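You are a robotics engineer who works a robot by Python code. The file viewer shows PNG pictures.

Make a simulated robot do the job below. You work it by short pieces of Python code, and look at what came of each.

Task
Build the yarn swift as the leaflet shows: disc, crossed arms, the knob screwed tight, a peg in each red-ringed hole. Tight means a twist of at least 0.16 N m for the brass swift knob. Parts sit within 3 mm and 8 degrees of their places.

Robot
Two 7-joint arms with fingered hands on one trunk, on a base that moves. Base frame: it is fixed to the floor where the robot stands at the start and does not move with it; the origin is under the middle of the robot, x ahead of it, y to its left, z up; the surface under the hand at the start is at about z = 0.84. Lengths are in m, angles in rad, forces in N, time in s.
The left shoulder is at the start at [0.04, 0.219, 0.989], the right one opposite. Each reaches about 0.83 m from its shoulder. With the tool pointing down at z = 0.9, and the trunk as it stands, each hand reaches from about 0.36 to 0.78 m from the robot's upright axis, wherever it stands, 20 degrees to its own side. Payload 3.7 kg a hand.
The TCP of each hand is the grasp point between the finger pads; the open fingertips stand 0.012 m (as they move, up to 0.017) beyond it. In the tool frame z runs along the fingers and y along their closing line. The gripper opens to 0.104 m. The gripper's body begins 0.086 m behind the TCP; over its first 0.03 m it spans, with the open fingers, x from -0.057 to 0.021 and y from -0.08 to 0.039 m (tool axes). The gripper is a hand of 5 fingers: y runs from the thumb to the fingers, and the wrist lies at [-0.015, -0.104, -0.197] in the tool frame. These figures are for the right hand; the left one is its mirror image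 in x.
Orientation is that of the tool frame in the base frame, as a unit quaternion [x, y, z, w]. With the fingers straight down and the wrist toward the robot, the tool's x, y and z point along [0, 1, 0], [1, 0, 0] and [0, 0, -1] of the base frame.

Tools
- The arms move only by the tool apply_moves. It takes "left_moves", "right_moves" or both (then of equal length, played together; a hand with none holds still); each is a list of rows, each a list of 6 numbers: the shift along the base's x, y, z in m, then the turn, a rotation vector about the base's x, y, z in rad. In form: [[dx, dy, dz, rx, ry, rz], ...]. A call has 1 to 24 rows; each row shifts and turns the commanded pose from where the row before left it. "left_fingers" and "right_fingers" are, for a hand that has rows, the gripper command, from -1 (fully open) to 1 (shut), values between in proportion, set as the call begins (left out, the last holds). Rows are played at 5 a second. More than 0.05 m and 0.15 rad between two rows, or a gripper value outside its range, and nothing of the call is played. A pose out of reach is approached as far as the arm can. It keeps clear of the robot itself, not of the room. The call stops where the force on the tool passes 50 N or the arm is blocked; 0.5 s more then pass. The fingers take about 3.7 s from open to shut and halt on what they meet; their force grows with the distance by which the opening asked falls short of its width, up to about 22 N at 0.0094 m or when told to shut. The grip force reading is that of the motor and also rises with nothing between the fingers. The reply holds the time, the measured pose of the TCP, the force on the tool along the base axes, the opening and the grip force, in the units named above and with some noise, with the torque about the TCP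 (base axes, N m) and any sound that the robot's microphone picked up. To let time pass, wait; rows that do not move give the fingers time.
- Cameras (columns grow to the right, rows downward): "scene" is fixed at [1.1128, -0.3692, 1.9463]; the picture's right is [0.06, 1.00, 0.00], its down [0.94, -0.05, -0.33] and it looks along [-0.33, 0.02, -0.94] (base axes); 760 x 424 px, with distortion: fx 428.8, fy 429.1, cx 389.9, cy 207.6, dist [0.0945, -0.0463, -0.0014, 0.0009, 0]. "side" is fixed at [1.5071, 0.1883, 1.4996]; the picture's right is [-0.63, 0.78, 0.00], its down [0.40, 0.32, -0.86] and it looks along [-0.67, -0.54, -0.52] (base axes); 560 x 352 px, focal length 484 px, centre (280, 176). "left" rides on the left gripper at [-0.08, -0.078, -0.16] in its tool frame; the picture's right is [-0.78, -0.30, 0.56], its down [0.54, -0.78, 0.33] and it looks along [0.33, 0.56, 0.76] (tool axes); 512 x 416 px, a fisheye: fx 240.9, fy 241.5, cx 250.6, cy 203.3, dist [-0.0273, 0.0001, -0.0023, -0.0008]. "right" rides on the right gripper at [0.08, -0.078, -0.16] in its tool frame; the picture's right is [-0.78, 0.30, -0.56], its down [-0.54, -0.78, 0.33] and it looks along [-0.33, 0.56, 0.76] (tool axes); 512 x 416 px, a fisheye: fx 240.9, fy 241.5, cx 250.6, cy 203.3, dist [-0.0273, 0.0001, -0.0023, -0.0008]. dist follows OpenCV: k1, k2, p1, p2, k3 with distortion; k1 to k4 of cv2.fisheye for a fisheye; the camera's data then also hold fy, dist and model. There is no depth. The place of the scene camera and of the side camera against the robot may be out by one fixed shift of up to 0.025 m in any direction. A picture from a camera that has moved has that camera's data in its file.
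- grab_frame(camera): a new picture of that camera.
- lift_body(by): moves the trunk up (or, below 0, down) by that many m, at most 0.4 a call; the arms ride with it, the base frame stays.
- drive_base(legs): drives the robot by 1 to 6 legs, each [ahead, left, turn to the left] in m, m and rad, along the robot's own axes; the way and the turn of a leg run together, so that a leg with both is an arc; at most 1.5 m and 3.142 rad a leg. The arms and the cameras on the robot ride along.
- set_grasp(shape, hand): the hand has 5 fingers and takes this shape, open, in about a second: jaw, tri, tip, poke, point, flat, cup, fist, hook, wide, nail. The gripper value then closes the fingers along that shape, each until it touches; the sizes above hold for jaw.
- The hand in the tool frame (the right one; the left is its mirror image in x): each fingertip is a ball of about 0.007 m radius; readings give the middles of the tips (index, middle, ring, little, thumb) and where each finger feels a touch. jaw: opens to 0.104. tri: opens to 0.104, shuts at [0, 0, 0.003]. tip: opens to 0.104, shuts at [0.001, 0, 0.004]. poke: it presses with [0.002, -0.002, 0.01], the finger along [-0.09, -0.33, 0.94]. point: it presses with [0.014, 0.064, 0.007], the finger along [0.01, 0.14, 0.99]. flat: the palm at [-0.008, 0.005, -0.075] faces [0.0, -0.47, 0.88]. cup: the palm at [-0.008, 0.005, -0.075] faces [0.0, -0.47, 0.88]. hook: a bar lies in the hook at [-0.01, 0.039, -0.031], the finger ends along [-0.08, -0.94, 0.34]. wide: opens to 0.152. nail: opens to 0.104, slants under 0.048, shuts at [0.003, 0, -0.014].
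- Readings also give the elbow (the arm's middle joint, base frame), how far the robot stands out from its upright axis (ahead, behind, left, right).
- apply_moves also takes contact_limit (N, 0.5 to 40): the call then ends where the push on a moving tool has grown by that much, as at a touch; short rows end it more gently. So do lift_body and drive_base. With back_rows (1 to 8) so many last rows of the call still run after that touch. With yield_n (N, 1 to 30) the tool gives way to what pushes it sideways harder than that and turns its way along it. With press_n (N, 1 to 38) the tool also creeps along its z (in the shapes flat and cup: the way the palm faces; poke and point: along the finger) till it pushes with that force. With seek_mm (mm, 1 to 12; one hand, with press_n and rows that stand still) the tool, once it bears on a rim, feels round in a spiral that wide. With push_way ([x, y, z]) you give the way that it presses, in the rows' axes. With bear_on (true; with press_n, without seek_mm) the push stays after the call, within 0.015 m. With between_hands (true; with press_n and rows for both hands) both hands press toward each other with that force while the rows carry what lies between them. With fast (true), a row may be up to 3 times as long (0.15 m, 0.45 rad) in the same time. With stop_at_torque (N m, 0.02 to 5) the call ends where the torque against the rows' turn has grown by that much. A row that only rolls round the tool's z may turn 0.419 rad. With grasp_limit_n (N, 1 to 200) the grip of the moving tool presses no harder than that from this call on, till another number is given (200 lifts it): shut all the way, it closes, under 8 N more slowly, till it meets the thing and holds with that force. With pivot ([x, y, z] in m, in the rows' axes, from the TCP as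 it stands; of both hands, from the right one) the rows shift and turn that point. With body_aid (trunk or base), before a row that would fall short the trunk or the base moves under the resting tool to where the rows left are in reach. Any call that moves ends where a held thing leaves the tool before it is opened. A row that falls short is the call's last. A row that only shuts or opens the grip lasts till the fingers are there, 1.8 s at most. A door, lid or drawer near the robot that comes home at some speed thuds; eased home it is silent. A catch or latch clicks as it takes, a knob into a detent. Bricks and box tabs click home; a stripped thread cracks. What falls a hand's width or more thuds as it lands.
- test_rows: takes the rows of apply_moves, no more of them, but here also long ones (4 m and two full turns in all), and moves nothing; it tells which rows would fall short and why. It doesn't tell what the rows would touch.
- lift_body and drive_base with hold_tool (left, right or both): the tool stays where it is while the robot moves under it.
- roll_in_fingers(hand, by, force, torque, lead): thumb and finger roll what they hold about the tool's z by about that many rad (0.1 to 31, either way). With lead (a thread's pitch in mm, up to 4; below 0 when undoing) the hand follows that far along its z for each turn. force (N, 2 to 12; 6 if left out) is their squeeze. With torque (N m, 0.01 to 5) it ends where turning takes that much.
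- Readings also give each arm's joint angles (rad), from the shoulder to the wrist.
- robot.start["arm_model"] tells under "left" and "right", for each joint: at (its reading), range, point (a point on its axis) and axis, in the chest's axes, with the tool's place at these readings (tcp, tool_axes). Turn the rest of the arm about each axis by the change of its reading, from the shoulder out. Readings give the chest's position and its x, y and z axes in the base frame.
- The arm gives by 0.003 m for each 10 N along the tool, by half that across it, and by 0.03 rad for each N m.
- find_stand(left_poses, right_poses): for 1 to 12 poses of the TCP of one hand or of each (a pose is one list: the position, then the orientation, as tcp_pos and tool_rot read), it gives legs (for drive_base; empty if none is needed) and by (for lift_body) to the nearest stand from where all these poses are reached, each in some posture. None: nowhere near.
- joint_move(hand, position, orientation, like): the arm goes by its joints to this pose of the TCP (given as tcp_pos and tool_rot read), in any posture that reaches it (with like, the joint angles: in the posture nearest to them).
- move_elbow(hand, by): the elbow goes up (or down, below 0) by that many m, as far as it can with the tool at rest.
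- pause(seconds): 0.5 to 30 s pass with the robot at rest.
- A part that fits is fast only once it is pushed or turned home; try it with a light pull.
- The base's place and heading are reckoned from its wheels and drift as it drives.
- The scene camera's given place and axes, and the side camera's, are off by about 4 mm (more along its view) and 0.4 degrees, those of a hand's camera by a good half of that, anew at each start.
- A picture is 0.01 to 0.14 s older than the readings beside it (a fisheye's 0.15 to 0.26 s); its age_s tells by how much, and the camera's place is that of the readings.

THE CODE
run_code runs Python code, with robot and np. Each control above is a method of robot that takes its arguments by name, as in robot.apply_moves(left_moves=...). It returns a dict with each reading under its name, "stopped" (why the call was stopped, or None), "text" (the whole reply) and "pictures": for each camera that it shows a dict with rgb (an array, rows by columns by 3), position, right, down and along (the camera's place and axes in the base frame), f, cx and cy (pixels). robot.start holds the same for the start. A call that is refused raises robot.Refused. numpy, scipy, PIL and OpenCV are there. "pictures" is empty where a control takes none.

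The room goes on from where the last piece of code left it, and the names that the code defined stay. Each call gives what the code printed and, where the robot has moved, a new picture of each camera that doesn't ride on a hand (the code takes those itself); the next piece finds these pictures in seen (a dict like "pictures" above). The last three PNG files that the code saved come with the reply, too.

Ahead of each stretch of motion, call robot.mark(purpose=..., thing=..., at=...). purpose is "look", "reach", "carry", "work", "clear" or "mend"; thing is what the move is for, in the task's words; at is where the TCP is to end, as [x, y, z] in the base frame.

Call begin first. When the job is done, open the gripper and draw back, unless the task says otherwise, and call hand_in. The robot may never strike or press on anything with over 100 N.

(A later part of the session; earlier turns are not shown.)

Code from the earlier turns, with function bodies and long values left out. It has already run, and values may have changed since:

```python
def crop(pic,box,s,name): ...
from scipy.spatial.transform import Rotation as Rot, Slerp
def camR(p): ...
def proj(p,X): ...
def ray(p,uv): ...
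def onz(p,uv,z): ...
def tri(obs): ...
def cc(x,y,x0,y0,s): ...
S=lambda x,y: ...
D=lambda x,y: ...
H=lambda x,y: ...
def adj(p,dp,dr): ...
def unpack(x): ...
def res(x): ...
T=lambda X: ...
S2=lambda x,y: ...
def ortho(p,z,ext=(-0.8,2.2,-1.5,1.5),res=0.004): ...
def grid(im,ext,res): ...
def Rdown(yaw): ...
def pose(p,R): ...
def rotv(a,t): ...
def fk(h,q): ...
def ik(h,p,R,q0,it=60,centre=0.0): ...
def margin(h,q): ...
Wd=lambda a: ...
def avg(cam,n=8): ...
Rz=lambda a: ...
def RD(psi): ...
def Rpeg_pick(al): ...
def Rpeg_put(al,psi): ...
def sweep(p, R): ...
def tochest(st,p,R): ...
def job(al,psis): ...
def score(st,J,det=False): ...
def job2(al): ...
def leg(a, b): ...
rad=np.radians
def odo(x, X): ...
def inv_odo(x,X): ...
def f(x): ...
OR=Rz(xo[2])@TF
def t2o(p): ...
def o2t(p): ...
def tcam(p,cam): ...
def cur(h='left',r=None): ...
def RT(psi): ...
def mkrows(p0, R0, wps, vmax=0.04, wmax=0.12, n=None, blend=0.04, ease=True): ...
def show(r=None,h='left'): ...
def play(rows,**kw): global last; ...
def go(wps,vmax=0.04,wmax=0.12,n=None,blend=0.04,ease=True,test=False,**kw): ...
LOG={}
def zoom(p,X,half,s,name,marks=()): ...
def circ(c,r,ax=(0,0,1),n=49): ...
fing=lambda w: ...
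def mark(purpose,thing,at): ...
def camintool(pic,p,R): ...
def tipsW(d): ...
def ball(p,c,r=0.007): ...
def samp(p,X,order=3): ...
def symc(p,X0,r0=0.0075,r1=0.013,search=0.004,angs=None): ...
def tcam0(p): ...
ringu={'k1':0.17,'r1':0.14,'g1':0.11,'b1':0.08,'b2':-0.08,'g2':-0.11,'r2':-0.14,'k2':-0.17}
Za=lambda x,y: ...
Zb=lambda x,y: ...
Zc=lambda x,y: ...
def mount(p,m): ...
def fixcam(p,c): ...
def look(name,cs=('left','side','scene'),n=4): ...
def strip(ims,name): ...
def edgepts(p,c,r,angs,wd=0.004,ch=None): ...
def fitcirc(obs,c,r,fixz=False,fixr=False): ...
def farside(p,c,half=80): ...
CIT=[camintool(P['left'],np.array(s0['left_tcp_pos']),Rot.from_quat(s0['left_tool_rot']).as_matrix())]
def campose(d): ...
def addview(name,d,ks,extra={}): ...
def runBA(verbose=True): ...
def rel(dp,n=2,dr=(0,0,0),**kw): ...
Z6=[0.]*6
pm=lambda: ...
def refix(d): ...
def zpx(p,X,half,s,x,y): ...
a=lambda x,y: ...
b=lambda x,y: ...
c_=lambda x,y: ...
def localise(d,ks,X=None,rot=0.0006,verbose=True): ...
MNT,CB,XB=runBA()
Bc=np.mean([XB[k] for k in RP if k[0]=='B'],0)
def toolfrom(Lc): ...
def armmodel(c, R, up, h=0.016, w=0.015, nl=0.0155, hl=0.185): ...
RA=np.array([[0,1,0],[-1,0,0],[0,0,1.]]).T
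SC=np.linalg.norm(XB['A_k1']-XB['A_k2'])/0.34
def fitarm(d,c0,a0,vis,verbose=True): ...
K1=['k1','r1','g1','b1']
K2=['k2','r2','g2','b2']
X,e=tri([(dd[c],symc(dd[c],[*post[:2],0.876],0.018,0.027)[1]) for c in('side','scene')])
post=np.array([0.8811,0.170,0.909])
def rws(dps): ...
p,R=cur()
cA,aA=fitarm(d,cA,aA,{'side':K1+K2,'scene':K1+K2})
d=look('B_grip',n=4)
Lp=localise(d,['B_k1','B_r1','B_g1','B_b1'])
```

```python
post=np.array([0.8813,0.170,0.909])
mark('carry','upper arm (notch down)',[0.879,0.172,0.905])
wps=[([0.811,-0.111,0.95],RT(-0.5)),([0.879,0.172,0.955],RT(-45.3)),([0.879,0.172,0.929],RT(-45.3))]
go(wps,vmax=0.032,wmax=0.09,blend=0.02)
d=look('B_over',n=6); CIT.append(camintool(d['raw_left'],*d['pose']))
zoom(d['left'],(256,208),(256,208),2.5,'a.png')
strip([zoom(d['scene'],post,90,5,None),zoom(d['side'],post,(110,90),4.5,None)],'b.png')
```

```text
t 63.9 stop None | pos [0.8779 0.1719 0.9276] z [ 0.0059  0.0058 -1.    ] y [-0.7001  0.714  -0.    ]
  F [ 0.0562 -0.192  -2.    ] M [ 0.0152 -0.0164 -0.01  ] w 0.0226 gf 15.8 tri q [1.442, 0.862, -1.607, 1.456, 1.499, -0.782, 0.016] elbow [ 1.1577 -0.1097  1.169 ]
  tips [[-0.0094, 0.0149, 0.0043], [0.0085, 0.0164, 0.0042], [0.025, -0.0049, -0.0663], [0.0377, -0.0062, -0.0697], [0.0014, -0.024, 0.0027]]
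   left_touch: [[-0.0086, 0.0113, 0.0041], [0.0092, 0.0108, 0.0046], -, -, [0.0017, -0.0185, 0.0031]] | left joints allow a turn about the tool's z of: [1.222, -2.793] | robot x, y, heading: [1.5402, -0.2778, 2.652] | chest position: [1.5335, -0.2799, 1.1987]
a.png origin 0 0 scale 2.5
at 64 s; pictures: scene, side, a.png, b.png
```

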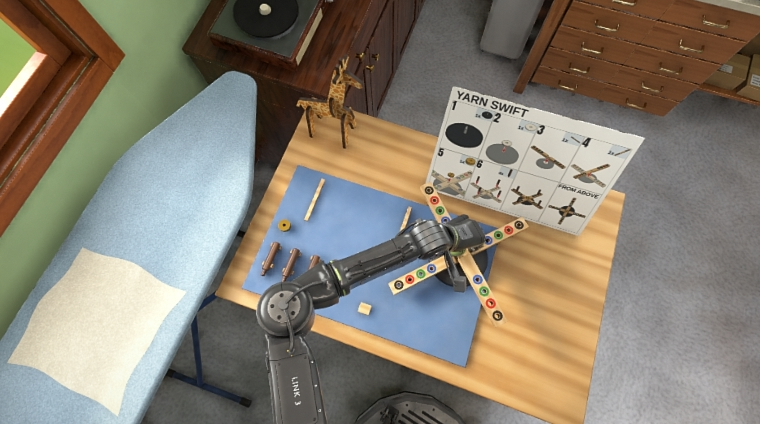

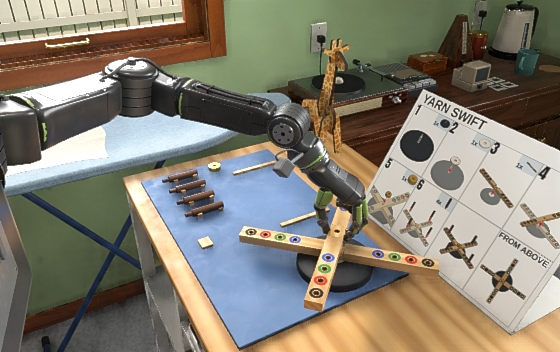

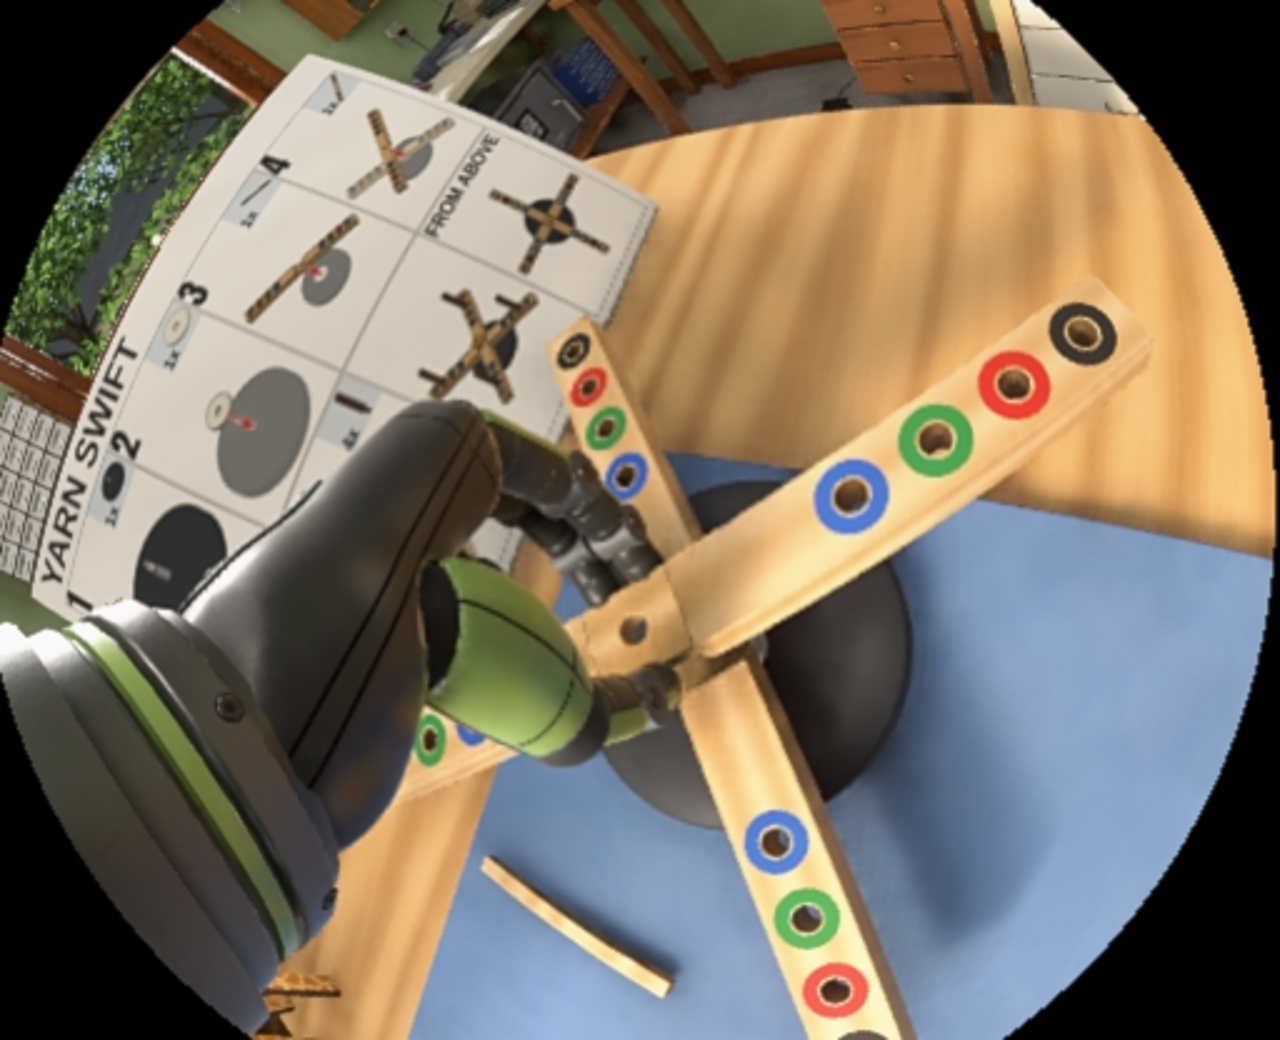

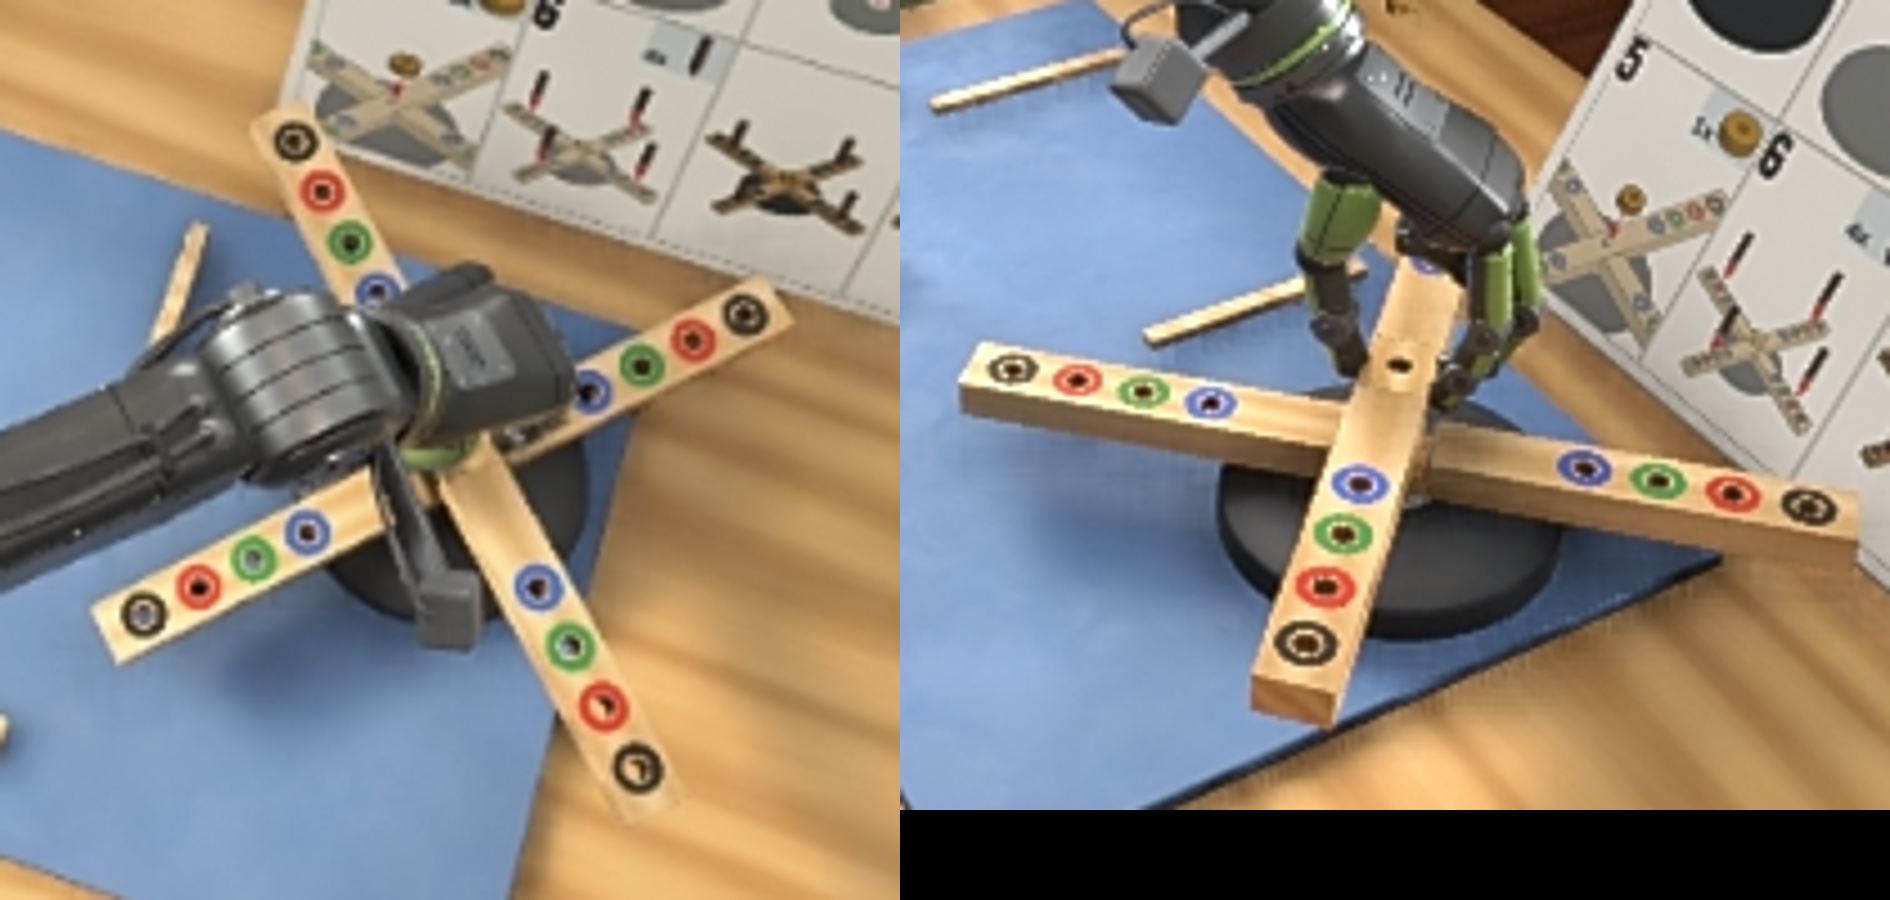

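```python
p,R=cur()
visB={'side':K1,'scene':K1+K2[:3]}; visA={'side':K1+K2,'scene':K1[:3]+K2}
cB,aB=fitarm(d,p+R@[0.0005,-0.003,0],-R[:,0],visB)
cA,aA=fitarm(d,cA,aA,visA)
XA={'A_'+k:cA+aA*v*SC for k,v in ringu.items()}
Lp=localise(d,['A_k1','A_r1','A_g1','A_b2','A_g2','A_r2'],XA); print(toolfrom(Lp)[0])
cB,aB=fitarm(d,cB,aB,{**visB,'L':K1})
def Rarm(a): b=np.cross([0,0,1],a); b/=np.linalg.norm(b); return np.column_stack([a,b,np.cross(a,b)])
mk=armmodel(cB,Rarm(aB),False,h=0.018,hl=0.19)
strip([zoom(Lp,(350,200),(125,100),4.5,None,mk),zoom(d['side'],cB+aB*0.1,(35,55),9,None,mk)],'b.png')
```

```text
arm centre [0.8788 0.1668 0.9285] yaw 43.75 pitch 0.73 res 0.13 0.06
arm centre [0.8818 0.17   0.8943] yaw 135.11 pitch -0.05 res 0.11 0.04
loc [-1.03 -1.29  0.81 -0.05  0.05 -0.37] res 0.09
[0.8774 0.1693 0.9284]
arm centre [0.8788 0.1668 0.9285] yaw 43.75 pitch 0.76 res 0.14 0.05
at 64 s; pictures: b.png
```

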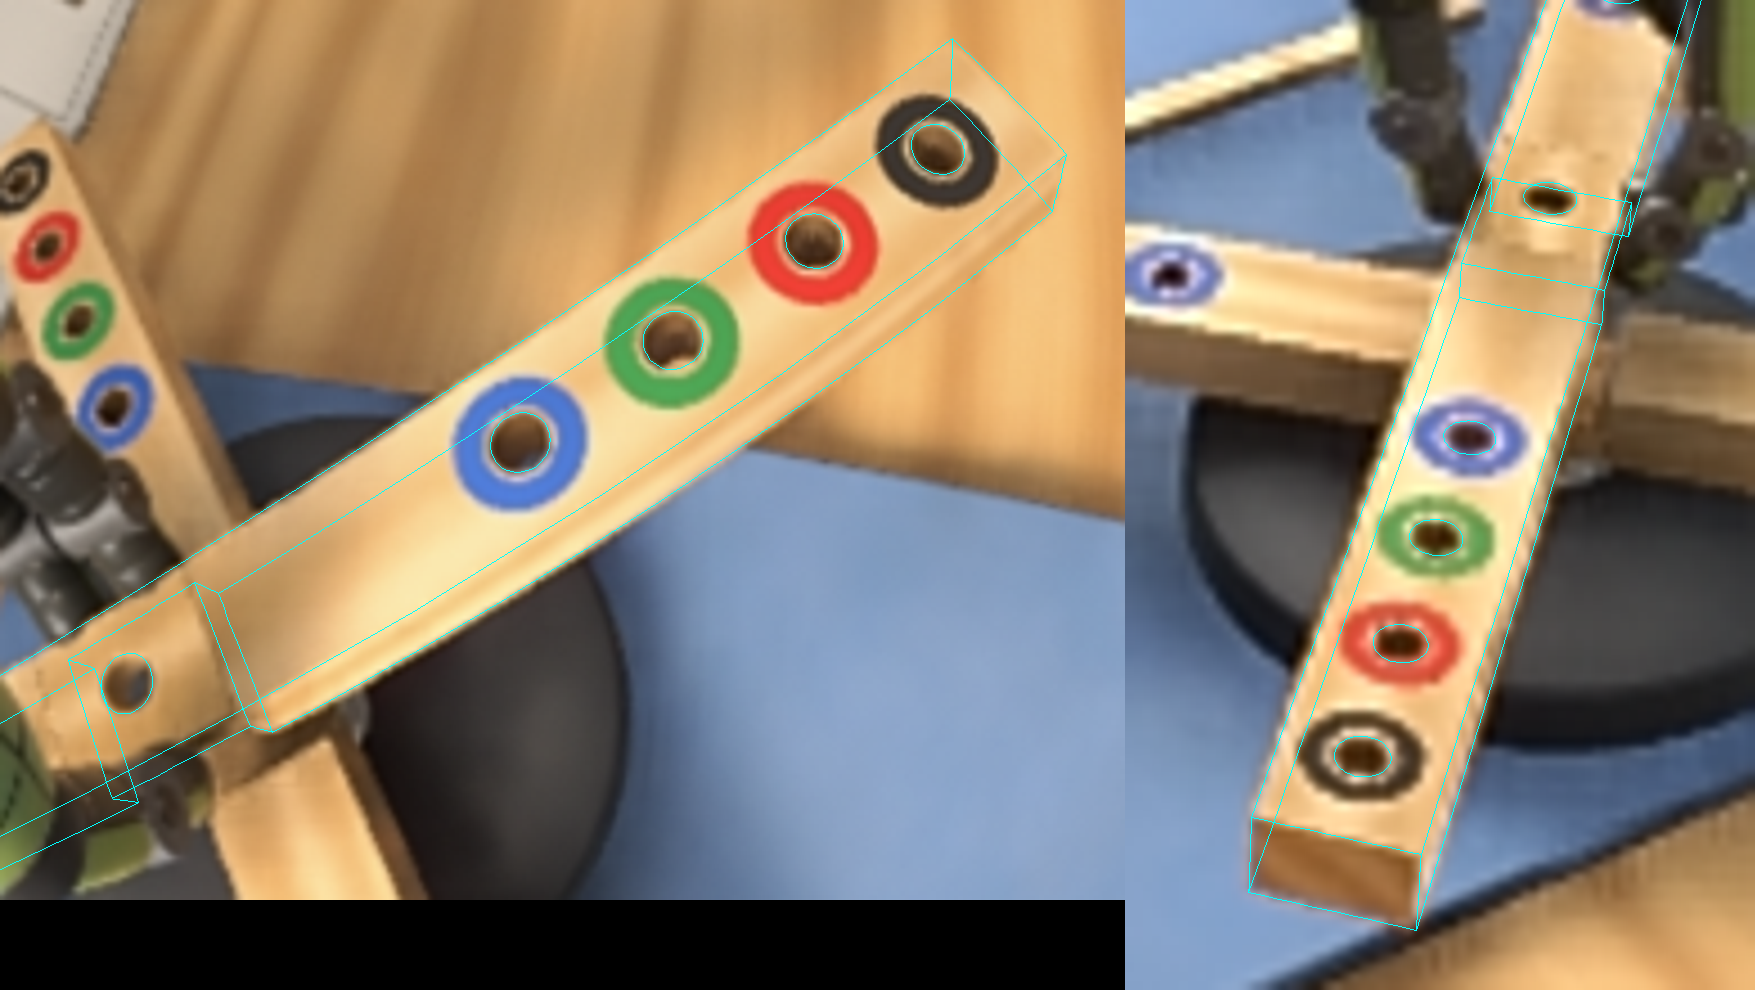

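```python
post=np.array([0.8814,0.170,0.909])
dp=np.array([post[0]-cB[0],post[1]-cB[1],-0.0075]); dr=np.array([0,0,rad(1.36)])+Rarm(aB)[:,1]*rad(0.75)
rel(dp,3,dr=dr)
d=look('B_near',n=4); CIT.append(camintool(d['raw_left'],*d['pose']))
cB,aB=fitarm(d,cB+dp,Rot.from_rotvec(dr).apply(aB),visB)
```

```text
t 64.8 stop None | pos [0.8803 0.1749 0.9212] z [-0.0096 -0.0034 -0.9999] y [-0.7162  0.6979  0.0045]
  F [-0.2716 -0.4962 -1.5   ] M [-0.0028  0.0096  0.05  ] w 0.0218 gf 16.0 tri q [1.435, 0.862, -1.623, 1.484, 1.429, -0.759, 0.096] elbow [ 1.1581 -0.1097  1.1684]
  tips [[-0.0094, 0.0149, 0.0043], [0.0092, 0.0154, 0.0037], [0.025, -0.0049, -0.0663], [0.0377, -0.0062, -0.0697], [-0.0006, -0.0241, 0.0032]]
   left_touch: [[-0.0099, 0.0106, 0.0037], [0.0087, 0.0111, 0.0036], -, -, [-0.0003, -0.0182, 0.0029]] | left joints allow a turn about the tool's z of: [1.396, -2.793] | robot x, y, heading: [1.5402, -0.2778, 2.652] | chest position: [1.5336, -0.2799, 1.1987]
arm centre [0.8819 0.1702 0.9207] yaw 46.92 pitch -0.35 res 0.13 0.06
at 65 s; pictures: scene, side
```

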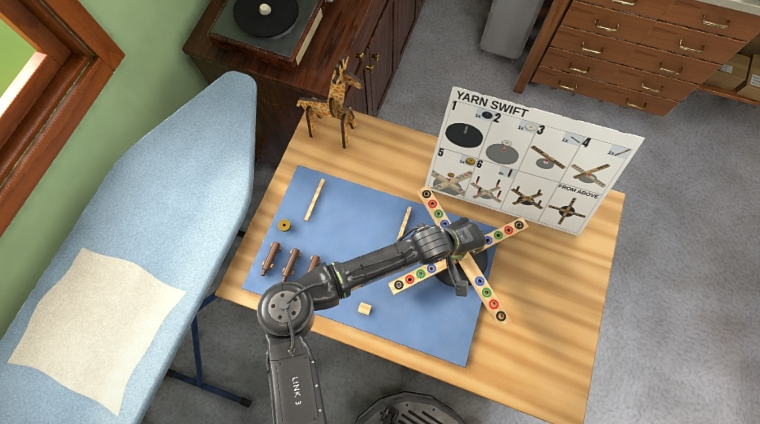

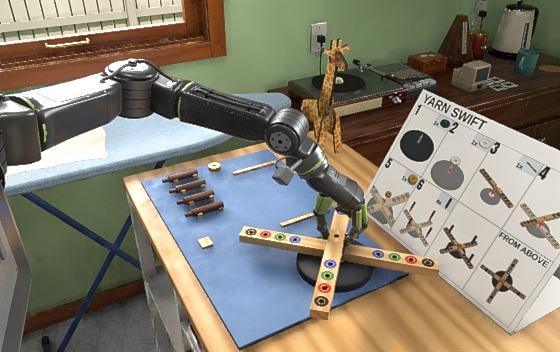

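```python
play(rws([[-0.0004,-0.0002,-0.002,0,0,-rad(1.3)]]+[[0,0,-0.0035]]*5),contact_limit=3.0)
d=look('B_down',n=4); CIT.append(camintool(d['raw_left'],*d['pose']))
p,R=cur(); cB,aB=fitarm(d,[*post[:2],p[2]],Rz(-rad(1.3))@aB,visB); cA,aA=fitarm(d,cA,aA,visA)
strip([zoom(d['left'],post,50,8,None),zoom(d['side'],post,(30,30),13.33,None)],'a.png')
```

```text
t 66.7 stop stopped in row 6 (left hand): the force on the tool changed by as much as was asked; the commanded pose now lies on the row's line, as far along as the tool got | pos [0.881  0.1735 0.9068] z [-0.0045 -0.0003 -1.    ] y [-0.7046  0.7096  0.0029]
  F [0.412  0.0164 0.7   ] M [ 0.04 -0.03 -0.02] w 0.0215 gf 15.8 tri q [1.401, 0.852, -1.62, 1.457, 1.44, -0.735, 0.052] elbow [ 1.1545 -0.1082  1.1597]
  tips [[-0.0094, 0.0149, 0.0043], [0.0092, 0.0154, 0.0037], [0.025, -0.0049, -0.0663], [0.0377, -0.0062, -0.0697], [0.001, -0.0231, 0.0029]]
   left_touch: [[-0.0093, 0.0108, 0.005], [0.0089, 0.0114, 0.0041], -, -, [0.0003, -0.0192, 0.0035]] | left joints allow a turn about the tool's z of: [1.222, -2.793] | robot x, y, heading: [1.5402, -0.2778, 2.652] | chest position: [1.5337, -0.2799, 1.1987] | stopped in row 6 (left hand): the force on the tool changed by as much as was asked; the commanded pose now lies on the row's line, as far along as the tool got
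arm centre [0.8812 0.1696 0.9059] yaw 44.36 pitch -0.20 res 0.11 0.05
arm centre [0.8817 0.17   0.8943] yaw 135.12 pitch -0.06 res 0.12 0.04
at 67 s; pictures: scene, side, a.png
```

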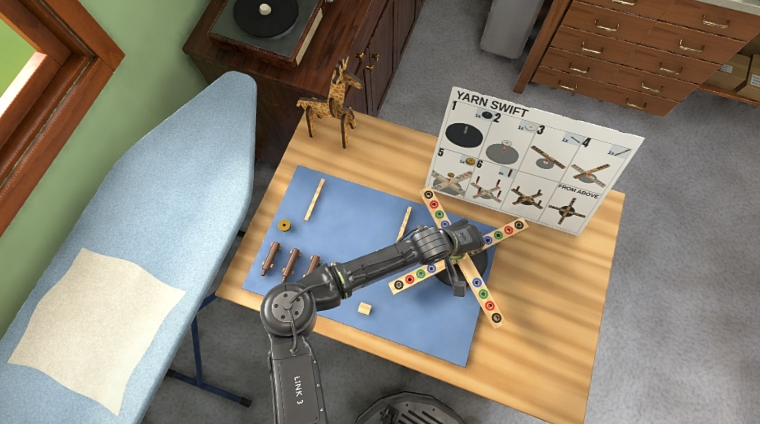

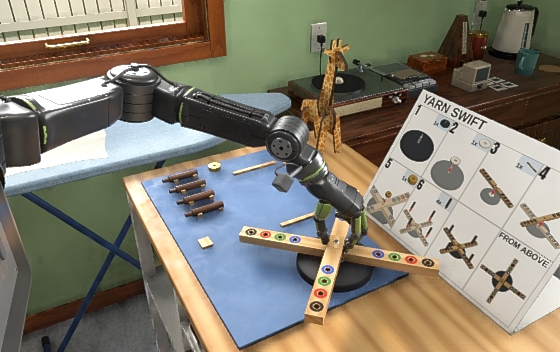

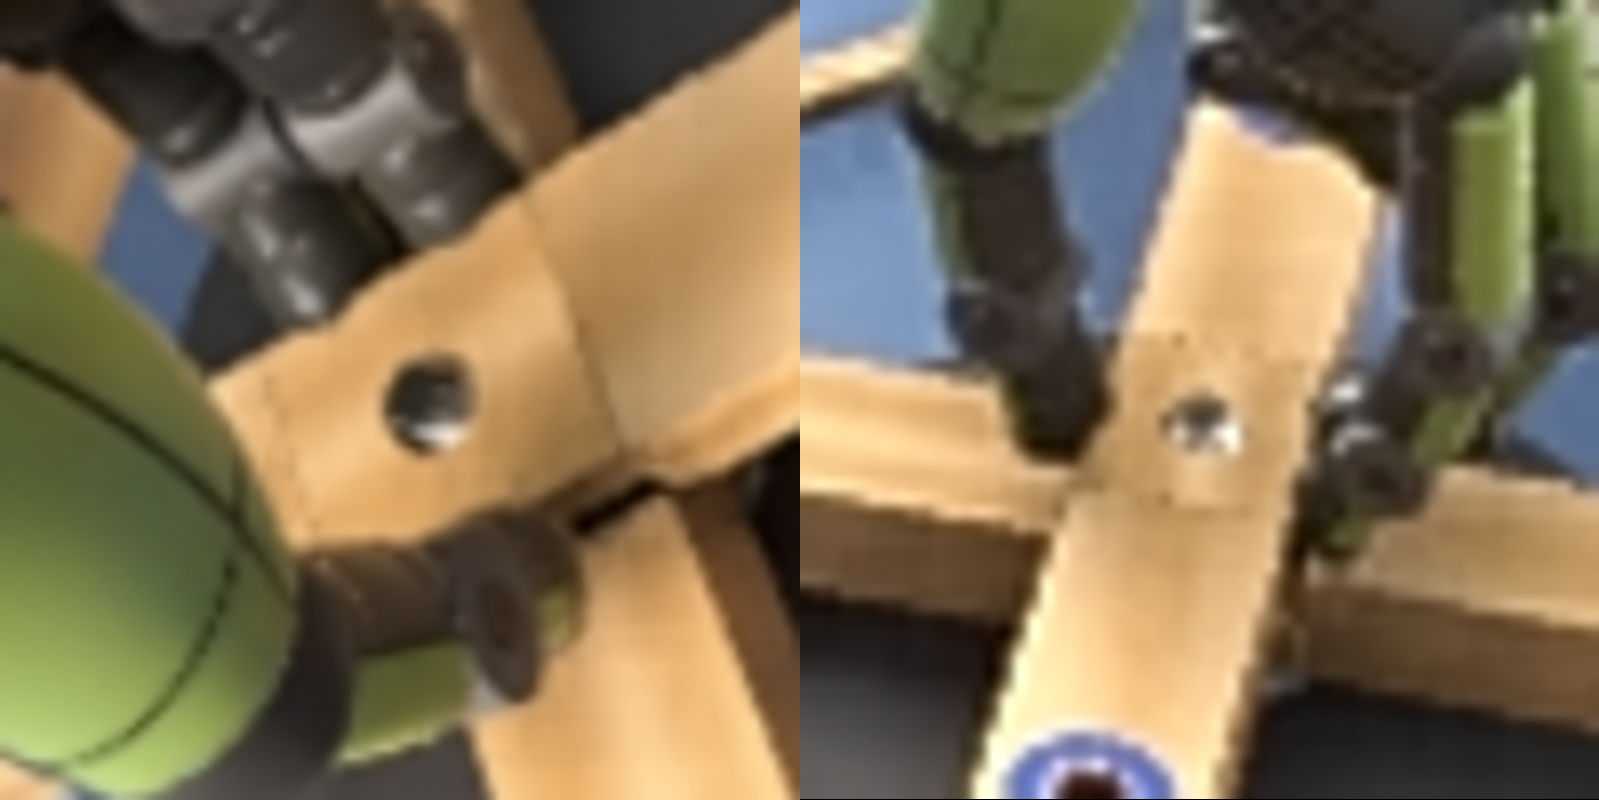

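```python
mark('clear','upper arm (notch down)',[*post[:2],0.908])
play(rws([[0,0,0.001,0,0,rad(0.4)]])+[Z6]*4,left_fingers=fing(0.044))
d=look('B_rel',n=4); CIT.append(camintool(d['raw_left'],*d['pose']))
cB,aB=fitarm(d,[*post[:2],0.896],aB,visB); cA,aA=fitarm(d,cA,aA,visA)
strip([zoom(d['left'],post,50,8,None),zoom(d['side'],post,(30,30),13.33,None)],'a.png')
```

```text
t 68.1 stop None | pos [0.881  0.1739 0.9071] z [-0.0069 -0.0041 -1.    ] y [-0.706   0.7082  0.002 ]
  F [-0.1966  0.6718  0.4   ] M [ 0.0152 -0.0164  0.01  ] w 0.0435 gf 0.0 tri q [1.403, 0.852, -1.618, 1.457, 1.44, -0.738, 0.052] elbow [ 1.1545 -0.1082  1.1597]
  tips [[-0.009, 0.0287, 0.0031], [0.0082, 0.0286, 0.0044], [0.0253, -0.0078, -0.057], [0.0378, -0.0079, -0.0626], [-0.0001, -0.0295, 0.0036]]
   left_mean force: [0.2, 0.17, -0.07] | left joints allow a turn about the tool's z of: [1.222, -2.793] | robot x, y, heading: [1.5402, -0.2778, 2.652] | chest position: [1.5337, -0.2799, 1.1987]
arm centre [0.8816 0.1698 0.8944] yaw 44.74 pitch -0.09 res 0.09 0.04
arm centre [0.8816 0.1698 0.8943] yaw 134.93 pitch -0.05 res 0.17 0.05
at 68 s; pictures: scene, side, a.png
```

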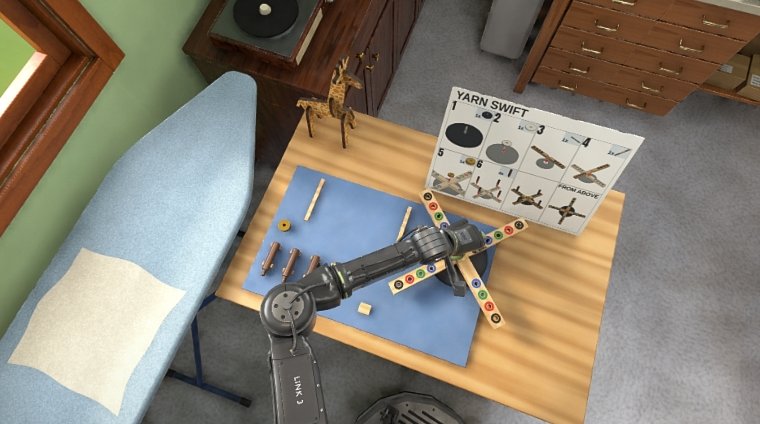

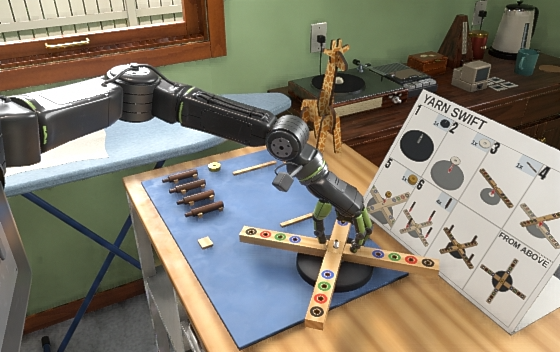

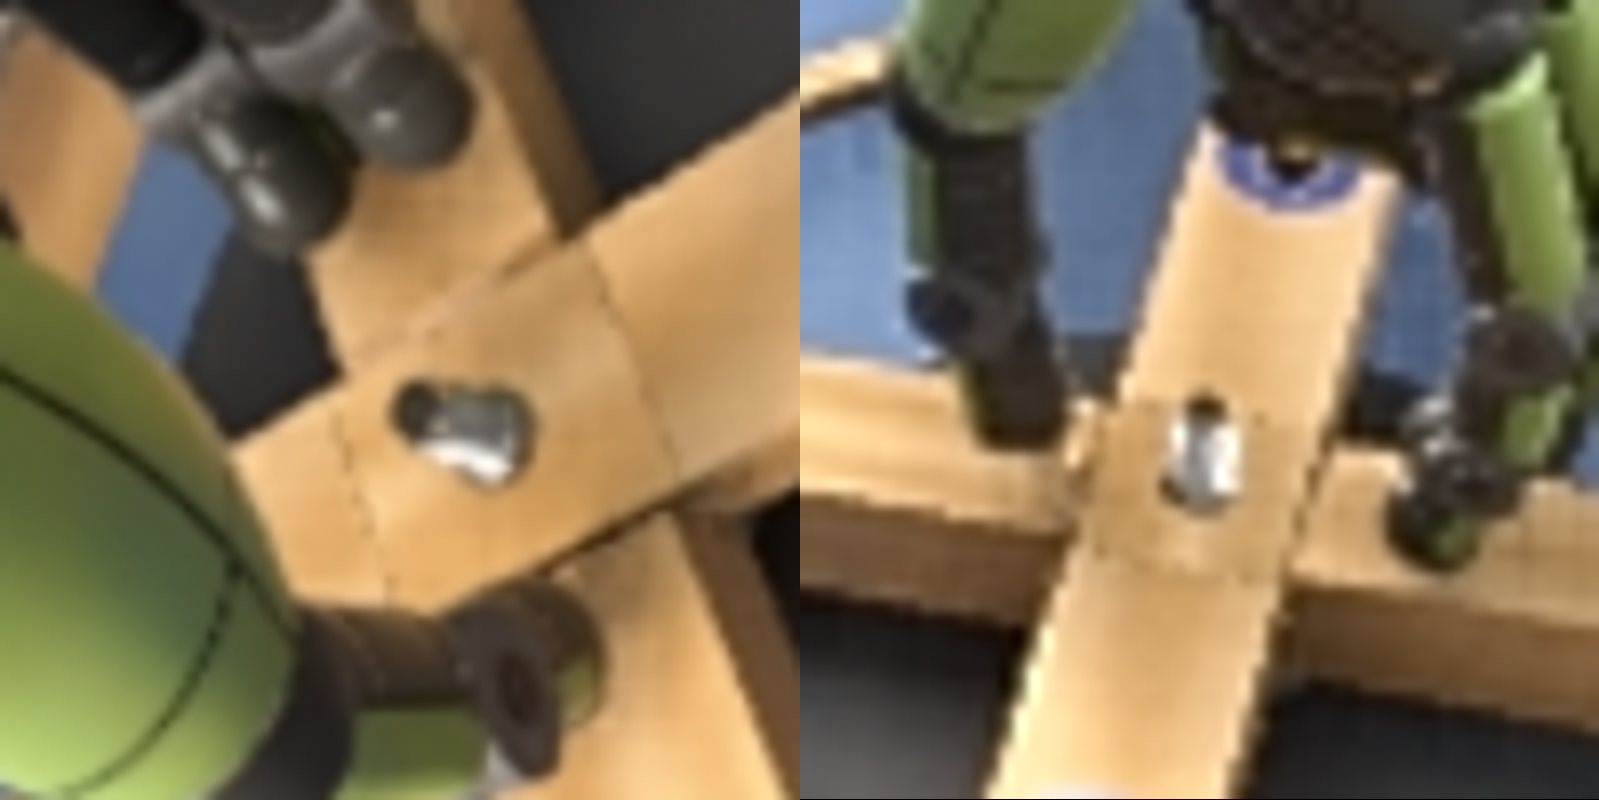

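```python
kc=XB['knob'].copy(); print(kc)
km=lambda c,r=0.015,h=0.012:[circ(c,r),circ(np.array(c)-[0,0,h],r),circ(c,0.004)]
strip([zoom(CB['LA1'],kc,18,14,None,km(kc)),zoom(LOG['B_hi']['L'],kc,18,14,None,km(kc)),zoom(d['side'],kc,12,21,None,km(kc)),zoom(d['scene'],kc,10,21,None,km(kc))],'a.png')
strip([zoom(CB['LA1'],kc,18,14,None),zoom(LOG['A_grip']['L'],kc,18,14,None),zoom(d['side'],kc,12,21,None),zoom(d['scene'],kc,10,21,None)],'b.png')
```

```text
[ 0.944  -0.2827  0.863 ]
at 68 s; pictures: a.png, b.png
```

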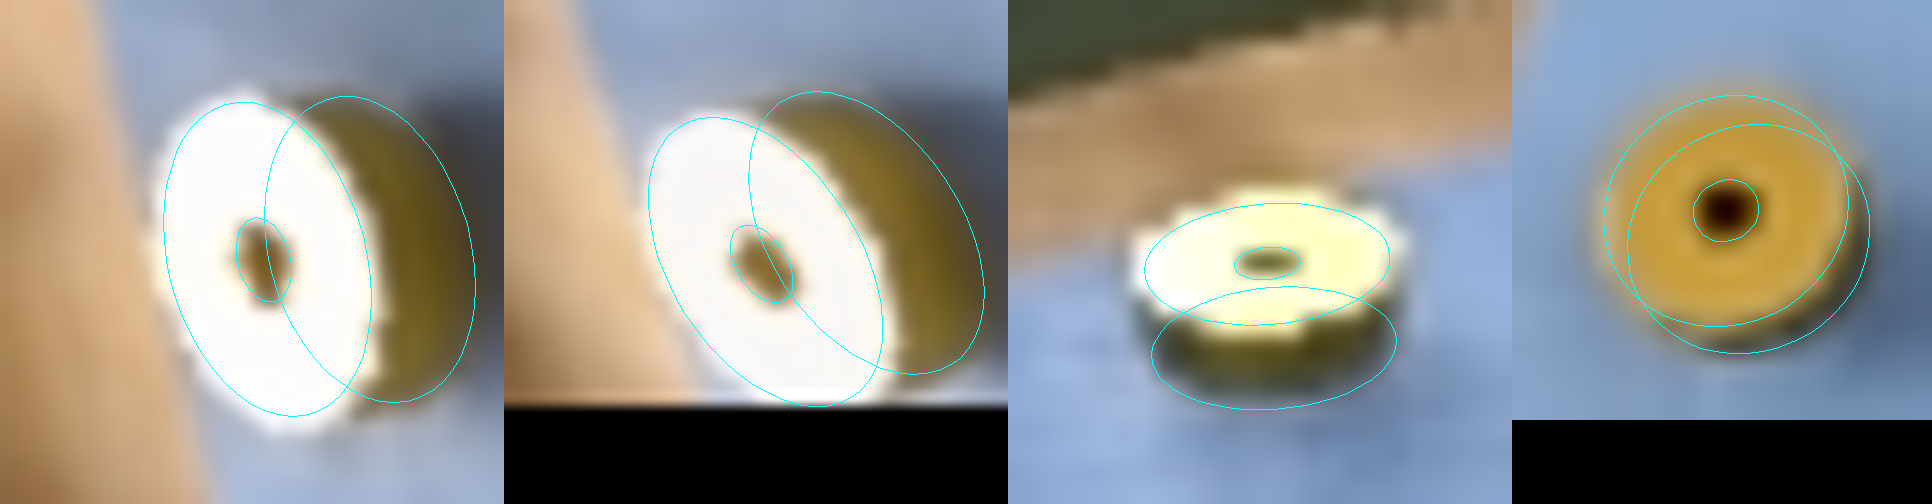

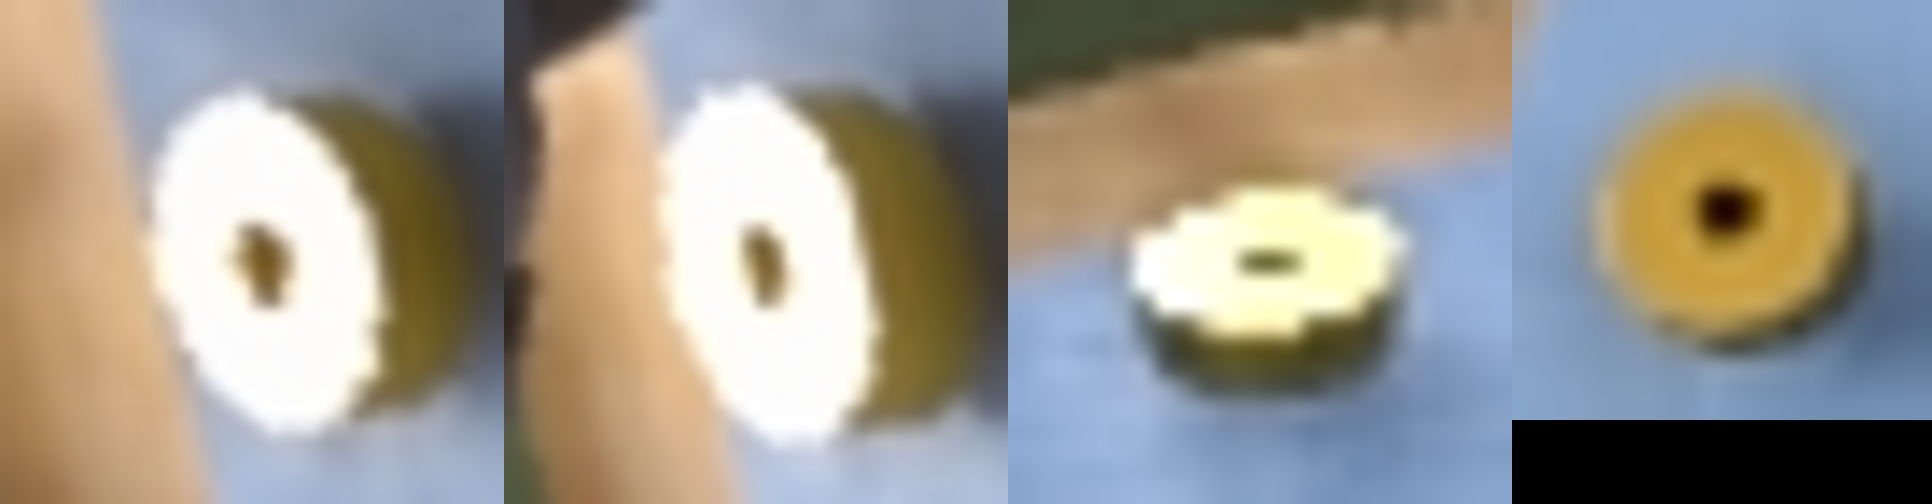

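```python
mark('reach','knob',[kc[0],kc[1],0.863])
p,R=cur()
wps=[([p[0],p[1],0.955],RT(-45)),([kc[0],kc[1]+0.02,0.96],RT(35)),([kc[0],kc[1],0.92],RT(40))]
go(wps,vmax=0.04,wmax=0.13,blend=0.025,test=True)
go(wps,vmax=0.04,wmax=0.13,blend=0.025)
last=robot.set_grasp(shape='tip',hand='left'); show()
d=look('K_hi',n=4); CIT.append(camintool(d['raw_left'],*d['pose']))
km=lambda c,r=0.016,h=0.010:[circ(c,r),circ(np.array(c)-[0,0,h],r),circ(c,0.004)]
zoom(d['left'],(256,208),(256,208),2.5,'a.png',km(kc))
strip([zoom(d['left'],kc,25,16,None,km(kc)),zoom(d['left'],kc,25,16,None)],'b.png')
```

```text
16 every row is in reach
left fingertips at the last pose, as now bent (base frame): [[0.813, -0.661, 0.915], [0.82, -0.677, 0.915], [0.861, -0.678, 0.977], [0.866, -0.689, 0.983], [0.871, -0.646, 0.917]]
t 72.3 stop None | pos [ 0.9437 -0.2836  0.9188] z [ 0.0071 -0.0042 -1.    ] y [-0.7645 -0.6446 -0.0027]
  F [ 0.1404 -0.4799 -0.3   ] M [ 0.0316 -0.0012  0.01  ] w 0.0432 gf 0.1 tri q [1.328, 1.517, -1.574, 1.412, 1.023, -0.93, 1.056] elbow [ 1.3175 -0.2346  1.1902]
  tips [[-0.009, 0.0287, 0.0031], [0.0082, 0.0286, 0.0044], [0.0254, -0.0064, -0.0559], [0.0373, -0.0073, -0.0628], [-0.0001, -0.0295, 0.0036]]
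   left joints allow a turn about the tool's z of: [1.396, -1.571] | robot x, y, heading: [1.5402, -0.2778, 2.652] | chest position: [1.5354, -0.2822, 1.1974]
t 73.2 stop None | pos [ 0.9438 -0.2833  0.9187] z [ 0.0071 -0.0042 -1.    ] y [-0.7645 -0.6446 -0.0027]
  F [-0.6882  0.2154 -0.2   ] M [-0.0372  0.0204  0.    ] w 0.0991 gf 0.1 tip q [1.328, 1.515, -1.574, 1.412, 1.023, -0.93, 1.056] elbow [ 1.3152 -0.2349  1.1866]
  tips [[0.0004, 0.0591, 0.0019], [0.009, -0.0038, -0.0433], [0.0254, -0.0064, -0.0559], [0.0373, -0.0073, -0.0628], [0.0002, -0.0592, 0.0017]]
   robot x, y, heading: [1.5402, -0.2778, 2.652] | chest position: [1.5354, -0.2822, 1.1974]
a.png origin 0 0 scale 2.5
at 73 s; pictures: scene, side, a.png, b.png
```

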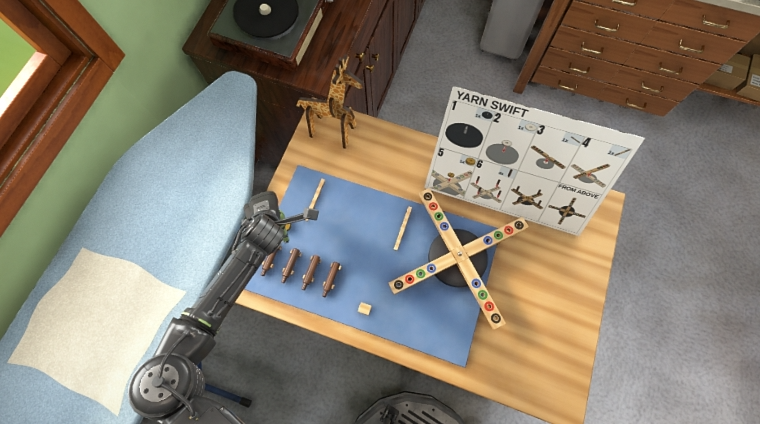

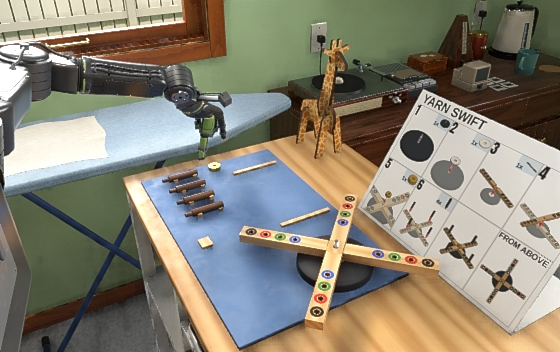

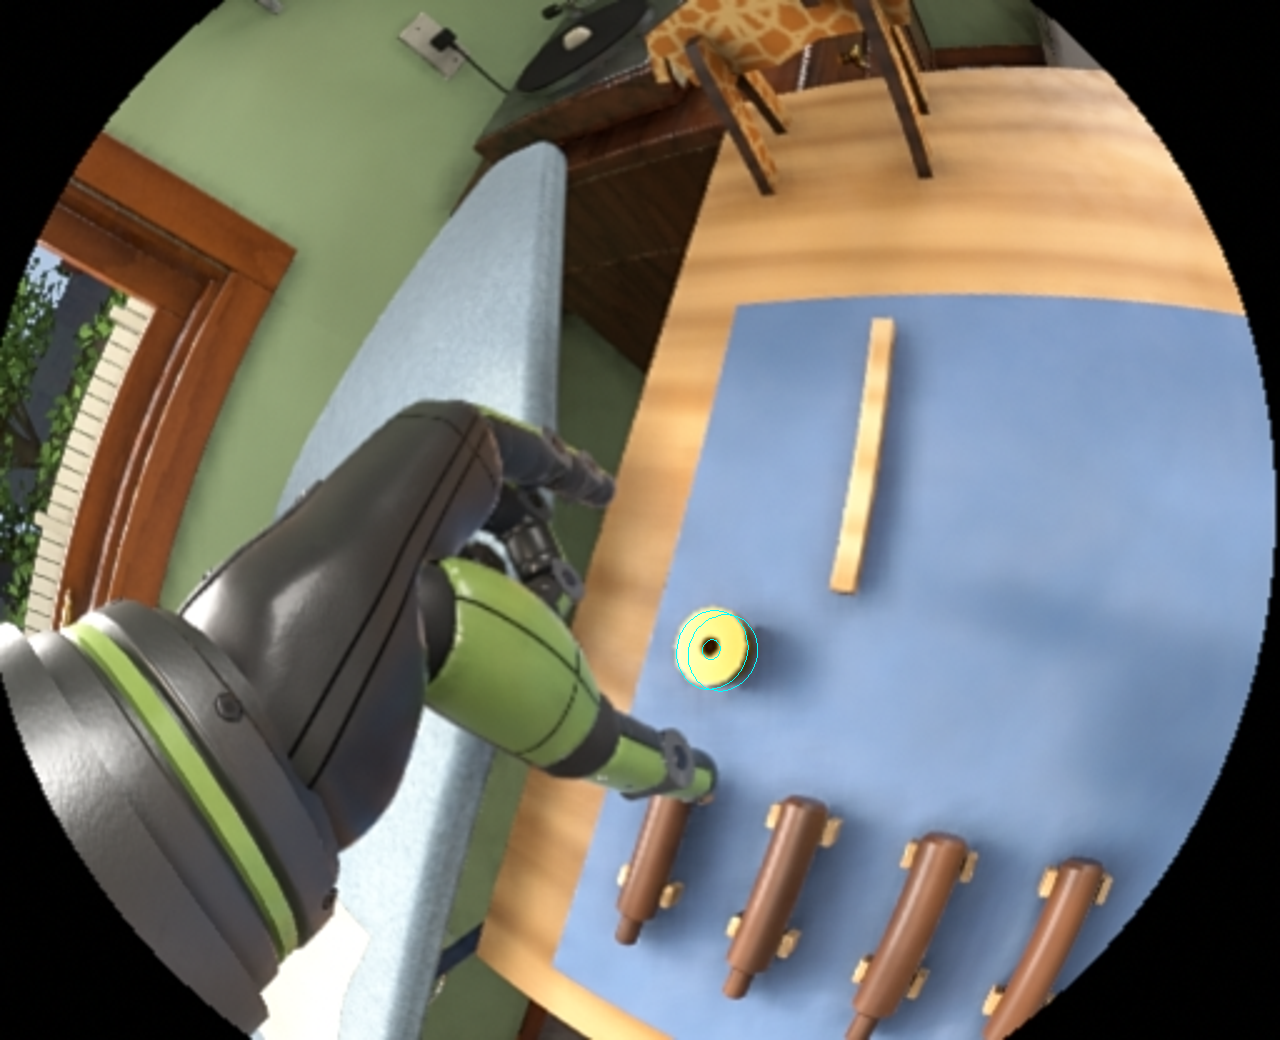

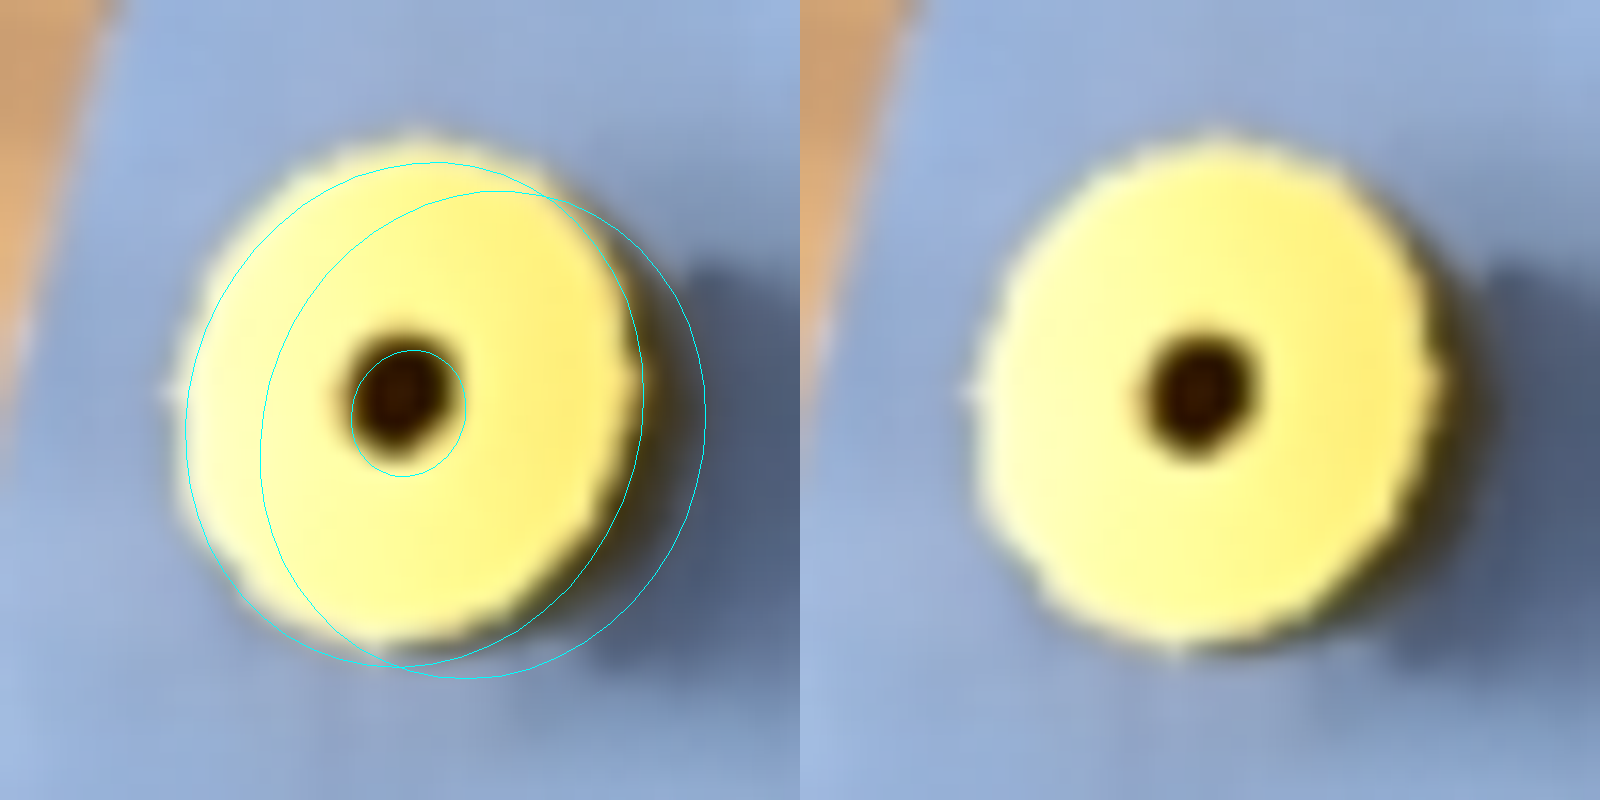

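```python
def knobseen(p,c0):
    c0=np.array(c0,float)
    for it in range(2):
        x,e=fitcirc([(p,edgepts(p,c0,0.016,np.arange(0,360,10),0.003,ch=[1,1,-1]))],c0,0.016,fixz=True); c0=np.array([x[0],x[1],c0[2]])
    return c0,x[3],e
ks,r_,e=knobseen(d['left'],kc); tp,R=toolfrom(d['left']); print(ks,r_,e,tp)
dp=np.array([ks[0],ks[1],0.884])+RT(40)@[0,0.0008,0]-tp
rel(dp,8,dr=Rot.from_matrix(RT(40)@R.T).as_rotvec(),left_fingers=fing(0.043))
d=look('K_lo',n=4); CIT.append(camintool(d['raw_left'],*d['pose']))
ks,r_,e=knobseen(d['left'],kc); tp,R=toolfrom(d['left']); print(ks,r_,e,tp)
tw=np.array(d['r']['left_fingertips'])@R.T+tp
strip([zoom(d['left'],kc,60,7,None,km(ks)+[ball(d['left'],t) for t in tw[[0,4]]]),zoom(d['side'],kc,25,16,None,km(kc)+[ball(d['side'],t) for t in tw[[0,4]]])],'b.png')
```

```text
[ 0.9429 -0.2838  0.863 ] 0.01593154793180513 0.17 [ 0.9425 -0.2833  0.9193]
t 75.3 stop None | pos [ 0.9419 -0.2839  0.8855] z [ 0.0036  0.0052 -1.    ] y [-0.7634 -0.6459 -0.0061]
  F [ 0.316  -0.0117 -0.8   ] M [ 0.    0.   -0.03] w 0.0414 gf 0.0 tip q [1.328, 1.478, -1.693, 1.363, 1.014, -0.826, 1.121] elbow [ 1.3066 -0.2336  1.1842]
  tips [[0.0, 0.0283, 0.004], [0.0095, -0.0043, -0.0473], [0.0249, -0.0074, -0.0547], [0.0352, -0.0084, -0.062], [0.0, -0.0283, 0.0025]]
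   left joints allow a turn about the tool's z of: [0.349, -1.571] | robot x, y, heading: [1.5402, -0.2778, 2.652] | chest position: [1.5348, -0.283, 1.1989]
[ 0.9438 -0.2842  0.863 ] 0.015853679482841054 0.63 [ 0.9423 -0.2839  0.8848]
at 75 s; pictures: scene, side, b.png
```

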